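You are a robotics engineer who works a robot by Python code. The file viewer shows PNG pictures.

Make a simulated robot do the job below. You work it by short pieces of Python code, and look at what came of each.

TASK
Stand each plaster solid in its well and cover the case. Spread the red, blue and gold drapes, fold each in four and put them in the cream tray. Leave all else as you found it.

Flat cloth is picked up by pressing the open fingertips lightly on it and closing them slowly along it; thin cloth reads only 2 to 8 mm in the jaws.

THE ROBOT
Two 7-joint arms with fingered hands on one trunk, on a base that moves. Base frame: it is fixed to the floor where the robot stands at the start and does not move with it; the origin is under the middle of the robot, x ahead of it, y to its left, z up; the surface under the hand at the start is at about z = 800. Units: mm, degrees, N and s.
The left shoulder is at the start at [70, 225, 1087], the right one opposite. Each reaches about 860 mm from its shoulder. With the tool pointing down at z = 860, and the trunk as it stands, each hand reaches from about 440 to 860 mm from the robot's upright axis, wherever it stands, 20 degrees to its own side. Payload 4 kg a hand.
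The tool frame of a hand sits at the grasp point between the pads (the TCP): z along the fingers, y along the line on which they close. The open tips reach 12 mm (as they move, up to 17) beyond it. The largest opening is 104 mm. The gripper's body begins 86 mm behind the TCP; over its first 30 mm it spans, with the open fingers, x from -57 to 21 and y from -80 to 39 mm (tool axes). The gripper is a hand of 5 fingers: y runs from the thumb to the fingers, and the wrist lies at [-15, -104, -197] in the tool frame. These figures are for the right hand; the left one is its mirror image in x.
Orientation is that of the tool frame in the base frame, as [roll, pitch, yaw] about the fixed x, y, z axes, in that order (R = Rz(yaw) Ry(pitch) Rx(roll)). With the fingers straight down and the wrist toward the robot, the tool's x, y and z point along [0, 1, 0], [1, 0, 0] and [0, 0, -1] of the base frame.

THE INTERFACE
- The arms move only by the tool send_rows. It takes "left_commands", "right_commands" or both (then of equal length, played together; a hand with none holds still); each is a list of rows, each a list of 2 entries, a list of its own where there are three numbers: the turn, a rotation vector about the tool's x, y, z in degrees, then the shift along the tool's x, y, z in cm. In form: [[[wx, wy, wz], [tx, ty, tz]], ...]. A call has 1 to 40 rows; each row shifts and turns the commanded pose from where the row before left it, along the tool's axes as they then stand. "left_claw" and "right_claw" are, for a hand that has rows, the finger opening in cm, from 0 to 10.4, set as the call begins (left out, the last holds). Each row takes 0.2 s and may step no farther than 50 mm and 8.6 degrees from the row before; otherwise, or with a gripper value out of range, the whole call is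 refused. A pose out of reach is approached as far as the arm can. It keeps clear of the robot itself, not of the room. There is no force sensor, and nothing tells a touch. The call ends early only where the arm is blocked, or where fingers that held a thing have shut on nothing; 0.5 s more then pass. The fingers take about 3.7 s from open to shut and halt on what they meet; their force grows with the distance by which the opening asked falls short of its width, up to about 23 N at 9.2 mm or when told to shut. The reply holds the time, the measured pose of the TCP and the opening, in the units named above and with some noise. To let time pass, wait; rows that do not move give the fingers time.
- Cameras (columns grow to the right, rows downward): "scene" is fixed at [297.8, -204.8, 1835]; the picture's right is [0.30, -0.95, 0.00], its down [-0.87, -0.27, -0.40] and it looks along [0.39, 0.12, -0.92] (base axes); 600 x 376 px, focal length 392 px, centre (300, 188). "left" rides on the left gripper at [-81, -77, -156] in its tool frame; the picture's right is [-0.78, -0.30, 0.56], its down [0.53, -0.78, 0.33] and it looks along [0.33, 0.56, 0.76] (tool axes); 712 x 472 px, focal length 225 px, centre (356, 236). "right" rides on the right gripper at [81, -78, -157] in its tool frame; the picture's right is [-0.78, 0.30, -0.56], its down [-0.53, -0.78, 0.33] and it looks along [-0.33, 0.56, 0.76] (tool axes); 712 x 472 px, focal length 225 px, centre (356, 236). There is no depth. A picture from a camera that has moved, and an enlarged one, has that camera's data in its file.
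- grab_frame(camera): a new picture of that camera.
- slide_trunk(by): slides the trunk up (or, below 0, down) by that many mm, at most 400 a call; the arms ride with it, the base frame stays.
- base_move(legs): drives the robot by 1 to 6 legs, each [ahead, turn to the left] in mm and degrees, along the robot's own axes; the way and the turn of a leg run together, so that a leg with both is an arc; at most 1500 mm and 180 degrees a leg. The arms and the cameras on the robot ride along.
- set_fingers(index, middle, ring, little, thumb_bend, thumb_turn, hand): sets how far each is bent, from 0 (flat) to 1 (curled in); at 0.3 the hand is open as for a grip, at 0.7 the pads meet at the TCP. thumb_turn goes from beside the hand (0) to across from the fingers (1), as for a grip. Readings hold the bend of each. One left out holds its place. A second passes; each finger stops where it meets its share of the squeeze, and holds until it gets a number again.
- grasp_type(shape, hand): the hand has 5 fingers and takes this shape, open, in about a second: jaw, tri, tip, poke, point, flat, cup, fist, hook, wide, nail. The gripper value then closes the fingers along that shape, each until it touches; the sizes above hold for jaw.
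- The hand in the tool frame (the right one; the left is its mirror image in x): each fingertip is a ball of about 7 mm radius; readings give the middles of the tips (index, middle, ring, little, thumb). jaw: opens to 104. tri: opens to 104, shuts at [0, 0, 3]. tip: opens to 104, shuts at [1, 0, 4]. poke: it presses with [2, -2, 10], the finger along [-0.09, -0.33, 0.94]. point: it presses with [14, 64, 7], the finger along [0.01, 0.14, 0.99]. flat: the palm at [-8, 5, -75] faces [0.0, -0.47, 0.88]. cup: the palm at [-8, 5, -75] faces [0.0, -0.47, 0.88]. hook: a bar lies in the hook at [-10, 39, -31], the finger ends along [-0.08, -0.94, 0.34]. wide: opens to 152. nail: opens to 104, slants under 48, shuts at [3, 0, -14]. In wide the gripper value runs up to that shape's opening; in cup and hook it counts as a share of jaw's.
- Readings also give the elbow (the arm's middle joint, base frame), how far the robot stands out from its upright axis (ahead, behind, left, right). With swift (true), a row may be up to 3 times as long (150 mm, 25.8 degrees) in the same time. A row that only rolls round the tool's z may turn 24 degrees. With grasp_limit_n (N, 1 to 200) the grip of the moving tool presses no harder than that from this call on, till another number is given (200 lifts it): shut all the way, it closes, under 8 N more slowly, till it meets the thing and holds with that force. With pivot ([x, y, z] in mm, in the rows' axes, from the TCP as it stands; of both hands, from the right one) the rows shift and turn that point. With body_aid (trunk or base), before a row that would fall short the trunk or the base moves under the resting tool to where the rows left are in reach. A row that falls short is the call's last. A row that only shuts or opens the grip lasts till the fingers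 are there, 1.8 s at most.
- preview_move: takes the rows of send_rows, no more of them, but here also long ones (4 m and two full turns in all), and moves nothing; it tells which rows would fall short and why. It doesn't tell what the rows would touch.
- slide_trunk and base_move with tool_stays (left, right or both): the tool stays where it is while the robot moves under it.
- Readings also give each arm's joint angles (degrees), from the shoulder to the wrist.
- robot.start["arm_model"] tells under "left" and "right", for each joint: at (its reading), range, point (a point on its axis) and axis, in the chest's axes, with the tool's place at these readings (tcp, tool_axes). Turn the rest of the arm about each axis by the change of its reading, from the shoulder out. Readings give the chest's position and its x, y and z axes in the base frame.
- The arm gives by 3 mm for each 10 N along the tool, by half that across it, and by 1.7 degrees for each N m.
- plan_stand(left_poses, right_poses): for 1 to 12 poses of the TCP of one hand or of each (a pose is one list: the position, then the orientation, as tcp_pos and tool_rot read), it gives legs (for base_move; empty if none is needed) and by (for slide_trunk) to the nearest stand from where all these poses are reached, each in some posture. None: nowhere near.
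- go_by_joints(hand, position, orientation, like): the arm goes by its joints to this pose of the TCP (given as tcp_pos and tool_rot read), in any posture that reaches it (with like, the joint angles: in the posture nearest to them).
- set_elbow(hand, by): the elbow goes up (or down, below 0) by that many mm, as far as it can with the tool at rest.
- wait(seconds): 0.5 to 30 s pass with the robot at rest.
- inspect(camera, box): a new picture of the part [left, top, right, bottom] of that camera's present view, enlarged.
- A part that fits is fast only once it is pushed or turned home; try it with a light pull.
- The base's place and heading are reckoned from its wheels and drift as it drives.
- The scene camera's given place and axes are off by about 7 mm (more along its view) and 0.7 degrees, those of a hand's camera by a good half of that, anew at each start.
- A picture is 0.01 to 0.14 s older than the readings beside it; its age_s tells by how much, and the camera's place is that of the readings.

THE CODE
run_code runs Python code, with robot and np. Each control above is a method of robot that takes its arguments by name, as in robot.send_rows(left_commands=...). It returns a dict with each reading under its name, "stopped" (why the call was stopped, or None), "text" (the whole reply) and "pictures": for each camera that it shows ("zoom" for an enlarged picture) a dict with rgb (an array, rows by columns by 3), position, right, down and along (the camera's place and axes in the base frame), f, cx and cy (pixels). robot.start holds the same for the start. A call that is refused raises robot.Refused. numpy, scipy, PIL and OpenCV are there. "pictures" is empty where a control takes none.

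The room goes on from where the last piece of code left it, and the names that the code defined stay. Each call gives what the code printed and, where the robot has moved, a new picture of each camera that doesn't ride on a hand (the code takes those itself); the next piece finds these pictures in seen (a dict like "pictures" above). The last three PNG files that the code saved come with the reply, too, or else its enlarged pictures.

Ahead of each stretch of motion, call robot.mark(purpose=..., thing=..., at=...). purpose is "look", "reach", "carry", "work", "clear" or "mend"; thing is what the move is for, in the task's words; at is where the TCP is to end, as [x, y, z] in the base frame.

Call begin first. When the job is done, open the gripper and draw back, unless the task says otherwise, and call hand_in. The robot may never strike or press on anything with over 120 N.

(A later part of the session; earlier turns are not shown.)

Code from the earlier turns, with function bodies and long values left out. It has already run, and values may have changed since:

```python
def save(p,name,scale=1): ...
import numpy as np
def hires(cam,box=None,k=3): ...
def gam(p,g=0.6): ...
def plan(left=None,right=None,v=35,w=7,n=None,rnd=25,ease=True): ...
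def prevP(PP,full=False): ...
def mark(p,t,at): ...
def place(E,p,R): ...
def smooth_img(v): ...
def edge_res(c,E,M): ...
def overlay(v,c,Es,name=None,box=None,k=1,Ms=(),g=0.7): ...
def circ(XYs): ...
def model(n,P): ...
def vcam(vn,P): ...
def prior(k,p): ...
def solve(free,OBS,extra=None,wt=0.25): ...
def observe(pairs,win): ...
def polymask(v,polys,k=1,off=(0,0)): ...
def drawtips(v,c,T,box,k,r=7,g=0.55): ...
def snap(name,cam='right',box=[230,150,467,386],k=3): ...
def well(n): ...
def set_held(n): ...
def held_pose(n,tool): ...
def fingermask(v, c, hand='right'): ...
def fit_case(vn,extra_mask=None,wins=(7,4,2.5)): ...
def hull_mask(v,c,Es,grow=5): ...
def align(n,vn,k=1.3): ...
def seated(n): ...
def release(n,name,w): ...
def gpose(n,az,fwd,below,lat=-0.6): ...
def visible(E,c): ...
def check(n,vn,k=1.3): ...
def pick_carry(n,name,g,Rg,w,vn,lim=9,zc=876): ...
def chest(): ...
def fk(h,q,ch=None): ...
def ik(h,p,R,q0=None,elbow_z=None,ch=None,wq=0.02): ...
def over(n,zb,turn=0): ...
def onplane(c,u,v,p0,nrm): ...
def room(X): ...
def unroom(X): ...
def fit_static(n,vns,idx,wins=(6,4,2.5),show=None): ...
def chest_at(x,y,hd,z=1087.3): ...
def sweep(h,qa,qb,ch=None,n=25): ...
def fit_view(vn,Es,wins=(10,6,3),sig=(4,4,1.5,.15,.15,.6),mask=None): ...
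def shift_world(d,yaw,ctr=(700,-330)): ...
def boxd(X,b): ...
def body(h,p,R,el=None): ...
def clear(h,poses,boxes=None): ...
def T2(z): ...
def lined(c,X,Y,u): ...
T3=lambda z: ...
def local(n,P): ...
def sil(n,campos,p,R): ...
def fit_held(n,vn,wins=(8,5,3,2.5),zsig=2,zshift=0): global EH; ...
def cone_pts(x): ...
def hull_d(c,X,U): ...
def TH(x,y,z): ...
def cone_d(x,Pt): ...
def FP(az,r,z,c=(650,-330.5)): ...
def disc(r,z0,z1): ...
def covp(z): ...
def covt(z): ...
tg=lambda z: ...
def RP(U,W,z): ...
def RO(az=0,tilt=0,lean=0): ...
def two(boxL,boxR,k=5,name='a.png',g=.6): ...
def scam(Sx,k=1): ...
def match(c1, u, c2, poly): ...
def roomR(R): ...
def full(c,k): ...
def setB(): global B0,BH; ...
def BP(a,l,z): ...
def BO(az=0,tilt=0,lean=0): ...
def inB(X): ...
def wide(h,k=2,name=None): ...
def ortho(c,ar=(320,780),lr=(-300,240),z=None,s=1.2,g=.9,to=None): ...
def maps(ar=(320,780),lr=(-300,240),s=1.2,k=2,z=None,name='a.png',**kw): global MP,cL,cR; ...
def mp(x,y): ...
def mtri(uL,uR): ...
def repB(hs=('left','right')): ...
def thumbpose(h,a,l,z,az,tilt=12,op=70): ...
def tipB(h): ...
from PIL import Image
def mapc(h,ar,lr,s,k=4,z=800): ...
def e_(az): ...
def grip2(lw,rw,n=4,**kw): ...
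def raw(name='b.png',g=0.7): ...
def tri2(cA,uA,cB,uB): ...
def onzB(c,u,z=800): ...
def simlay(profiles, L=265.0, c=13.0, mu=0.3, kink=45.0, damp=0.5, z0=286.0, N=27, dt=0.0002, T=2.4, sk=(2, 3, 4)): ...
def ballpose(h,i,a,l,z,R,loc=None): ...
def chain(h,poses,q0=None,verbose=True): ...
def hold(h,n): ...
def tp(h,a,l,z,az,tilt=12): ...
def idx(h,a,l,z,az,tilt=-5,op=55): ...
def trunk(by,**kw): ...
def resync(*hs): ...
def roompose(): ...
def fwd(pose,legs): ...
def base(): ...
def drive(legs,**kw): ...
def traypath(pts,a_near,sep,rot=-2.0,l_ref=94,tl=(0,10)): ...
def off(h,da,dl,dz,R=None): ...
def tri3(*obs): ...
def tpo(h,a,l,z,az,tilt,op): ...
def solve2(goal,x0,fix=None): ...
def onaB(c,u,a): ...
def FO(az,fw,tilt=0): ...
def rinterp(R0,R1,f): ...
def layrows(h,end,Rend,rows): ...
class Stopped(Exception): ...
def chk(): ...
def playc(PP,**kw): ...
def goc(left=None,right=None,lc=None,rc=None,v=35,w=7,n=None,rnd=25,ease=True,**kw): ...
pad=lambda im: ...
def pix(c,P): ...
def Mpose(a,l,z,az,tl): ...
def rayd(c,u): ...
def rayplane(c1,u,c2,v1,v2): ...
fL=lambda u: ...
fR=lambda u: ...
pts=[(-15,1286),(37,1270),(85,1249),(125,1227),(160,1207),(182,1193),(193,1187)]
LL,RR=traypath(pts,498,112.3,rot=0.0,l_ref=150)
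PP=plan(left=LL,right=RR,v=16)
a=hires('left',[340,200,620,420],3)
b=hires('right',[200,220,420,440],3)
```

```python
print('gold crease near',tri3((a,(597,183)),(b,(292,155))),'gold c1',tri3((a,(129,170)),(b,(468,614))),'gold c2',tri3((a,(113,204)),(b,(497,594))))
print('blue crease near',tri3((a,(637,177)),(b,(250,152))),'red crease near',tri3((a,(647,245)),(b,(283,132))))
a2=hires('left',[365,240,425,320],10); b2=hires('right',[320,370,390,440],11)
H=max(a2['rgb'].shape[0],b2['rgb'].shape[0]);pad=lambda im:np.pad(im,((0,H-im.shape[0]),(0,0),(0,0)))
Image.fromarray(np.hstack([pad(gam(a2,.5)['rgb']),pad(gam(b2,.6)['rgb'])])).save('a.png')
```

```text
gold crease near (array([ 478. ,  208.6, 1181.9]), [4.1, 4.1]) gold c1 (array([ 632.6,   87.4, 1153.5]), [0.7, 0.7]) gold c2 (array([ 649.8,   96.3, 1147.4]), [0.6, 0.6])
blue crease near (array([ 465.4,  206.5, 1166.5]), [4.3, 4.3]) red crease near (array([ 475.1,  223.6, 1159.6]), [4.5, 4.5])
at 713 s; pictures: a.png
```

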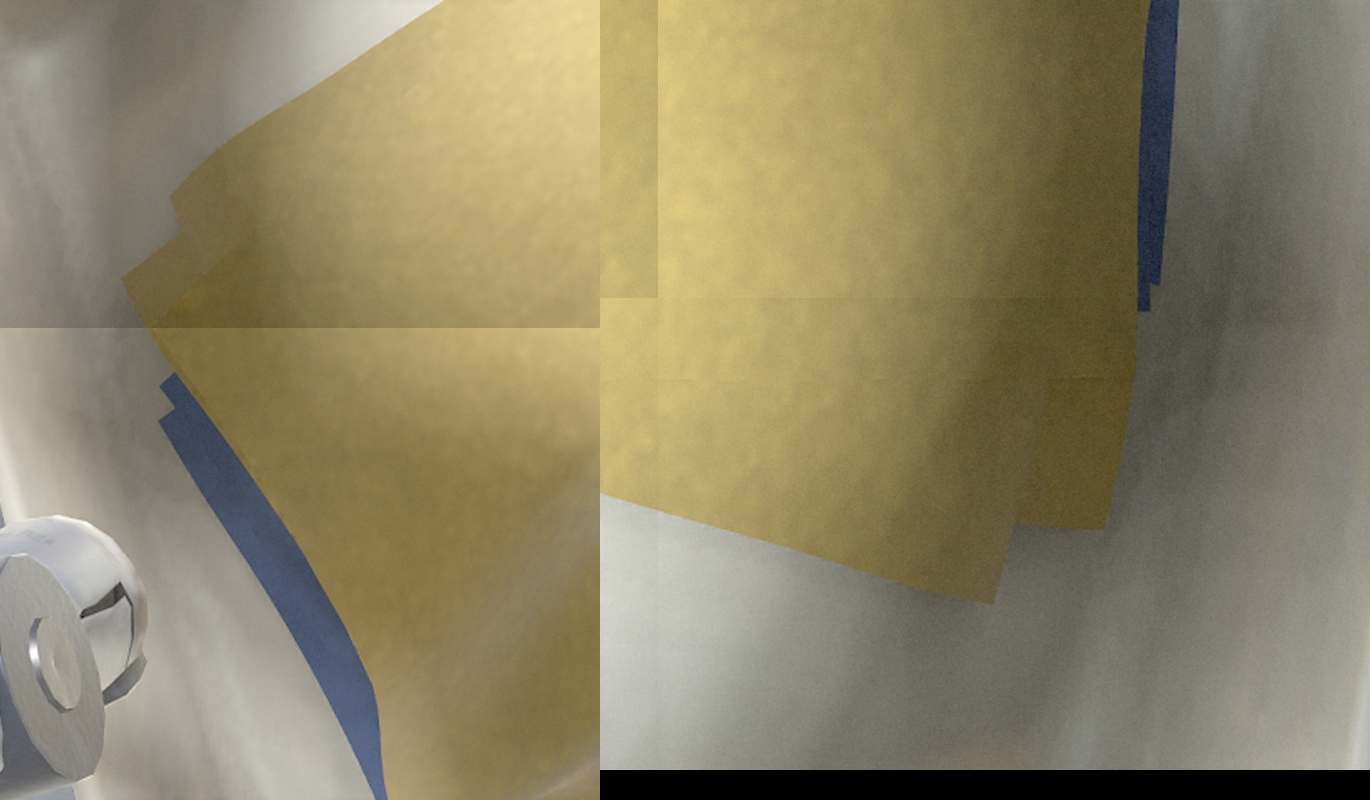

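```python
resync()
RRp=[(BP(480,20,1305),BO(68,0)),(BP(460,-170,1300),BO(35,0))]
LLp=[(BP(570,200,1300),BO(-60,5)),(BP(490,170,1300),BO(-20,0))]
PP=plan(left=LLp,right=RRp,v=30,w=7); assert prevP(PP)
mark('clear','cream tray',LLp[-1][0])
r=playc(PP,lc=90,rc=90)
r=drive([[-260,0]]); repB()
c=robot.grab_frame(camera='scene')['pictures']['scene']
Image.fromarray(c['rgb']).resize((1200,752),Image.LANCZOS).save('a.png')
c2=hires('scene',[185,10,335,140],6); save(gam(c2,.7),'b.png')
raw('c.png')
```

```text
preview 15 rows: every row is in reach
t 716.6 stopped: None
  left [ 726.6   69.  1297.9] err [-0.1 -0.1 -2.1] 0.1 w 90.2 elb [462.0, 371.0, 1480.0] q [102, 58, -93, 125, 71, -68, 52]
  right [ 730.4 -272.1 1297.4] err [ 0.4  0.1 -2.6] 0.3 w 93.8 elb [530.0, -634.0, 1493.0] q [110, 64, -102, 128, 81, -57, 34]
base room [ -25.8 -172.2    0. ] -1.3
drive None [ -25.8 -172.2   -1.3]
  left B [ 487.1  168.4 1299.5] err [ 0.  0. -1.] w 90.2 elbow room [ 243.  318. 1480.] q [102, 58, -93, 125, 71, -68, 52]
  right B [ 456.1 -171.2 1298.6] err [ 0.  0. -1.] w 93.8 elbow room [ 184. -688. 1493.] q [110, 64, -102, 128, 81, -57, 34]
at 719 s; pictures: scene, a.png, b.png, c.png
```

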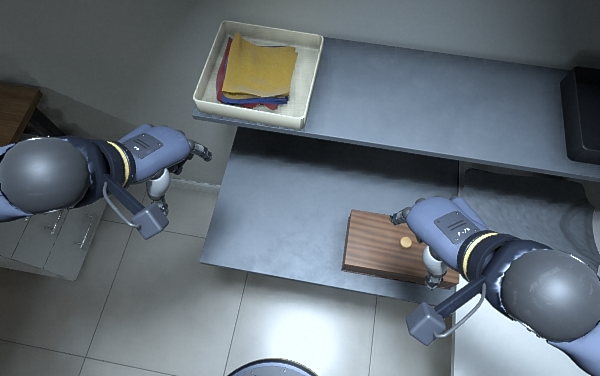

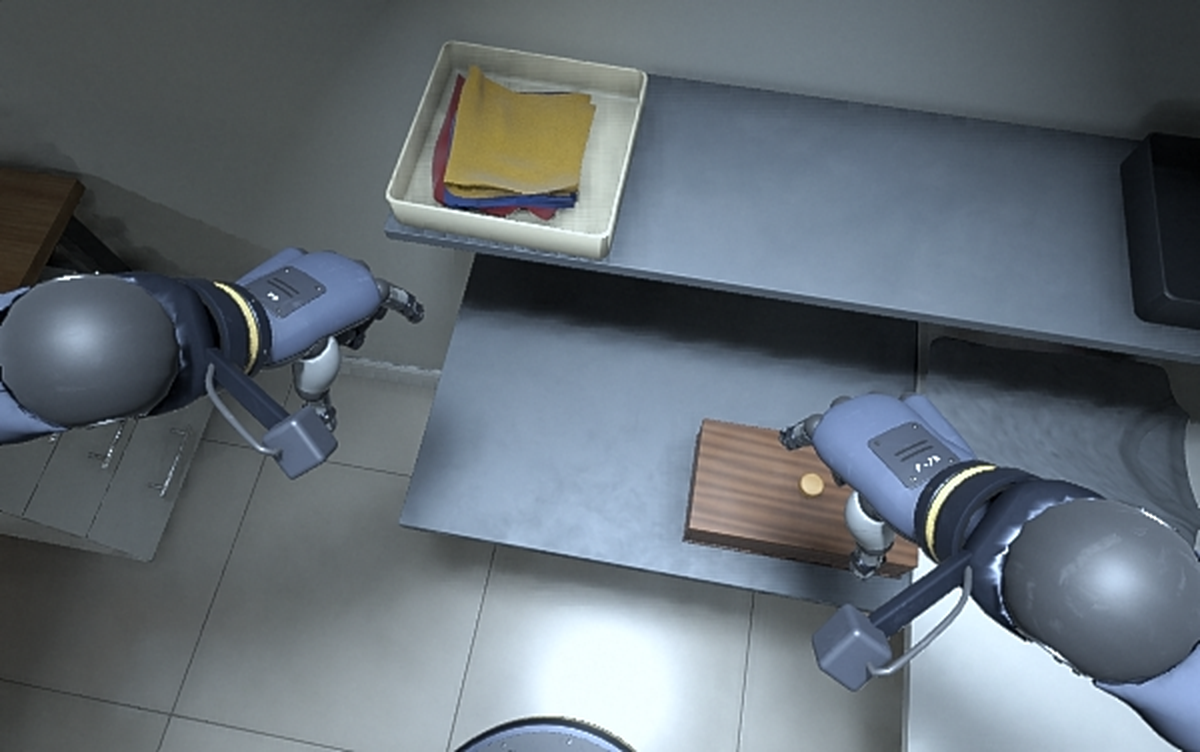

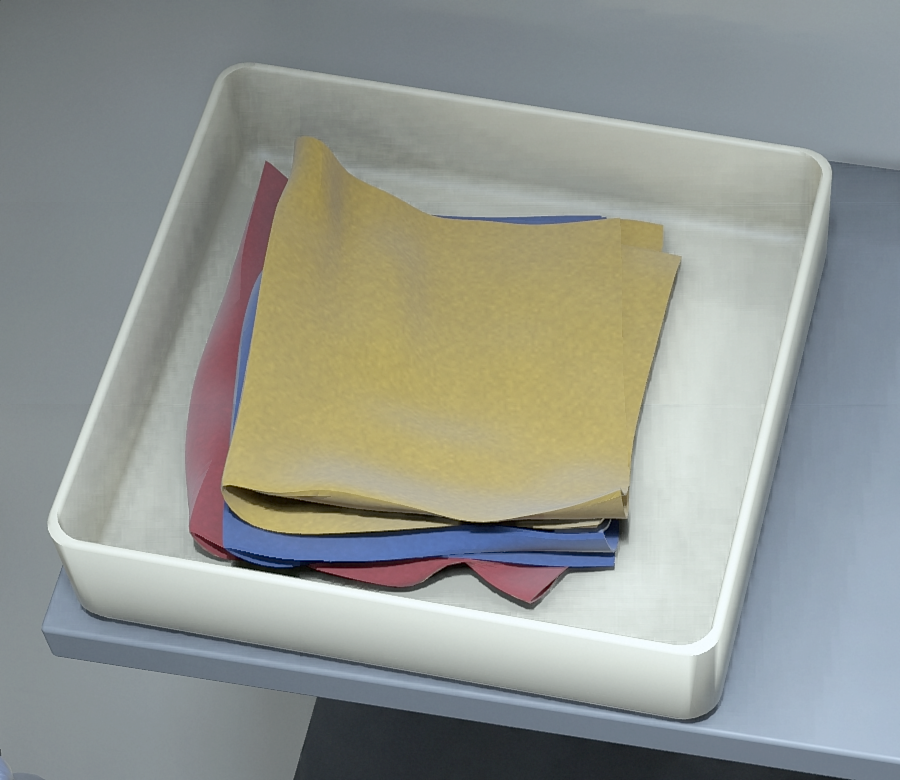

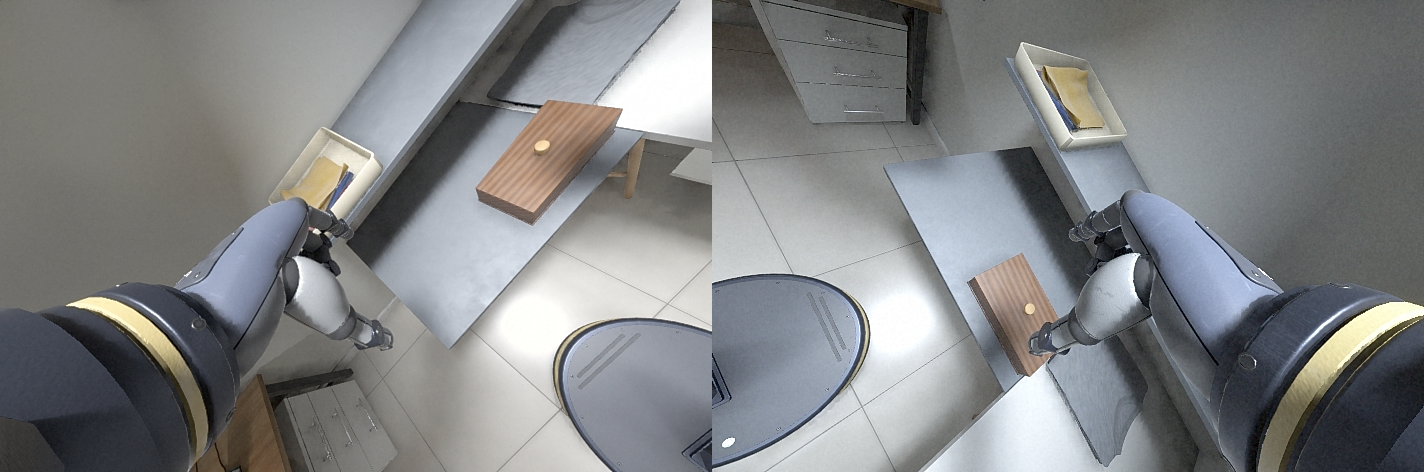

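Request:
hand_in()

```text
Handed in.
```

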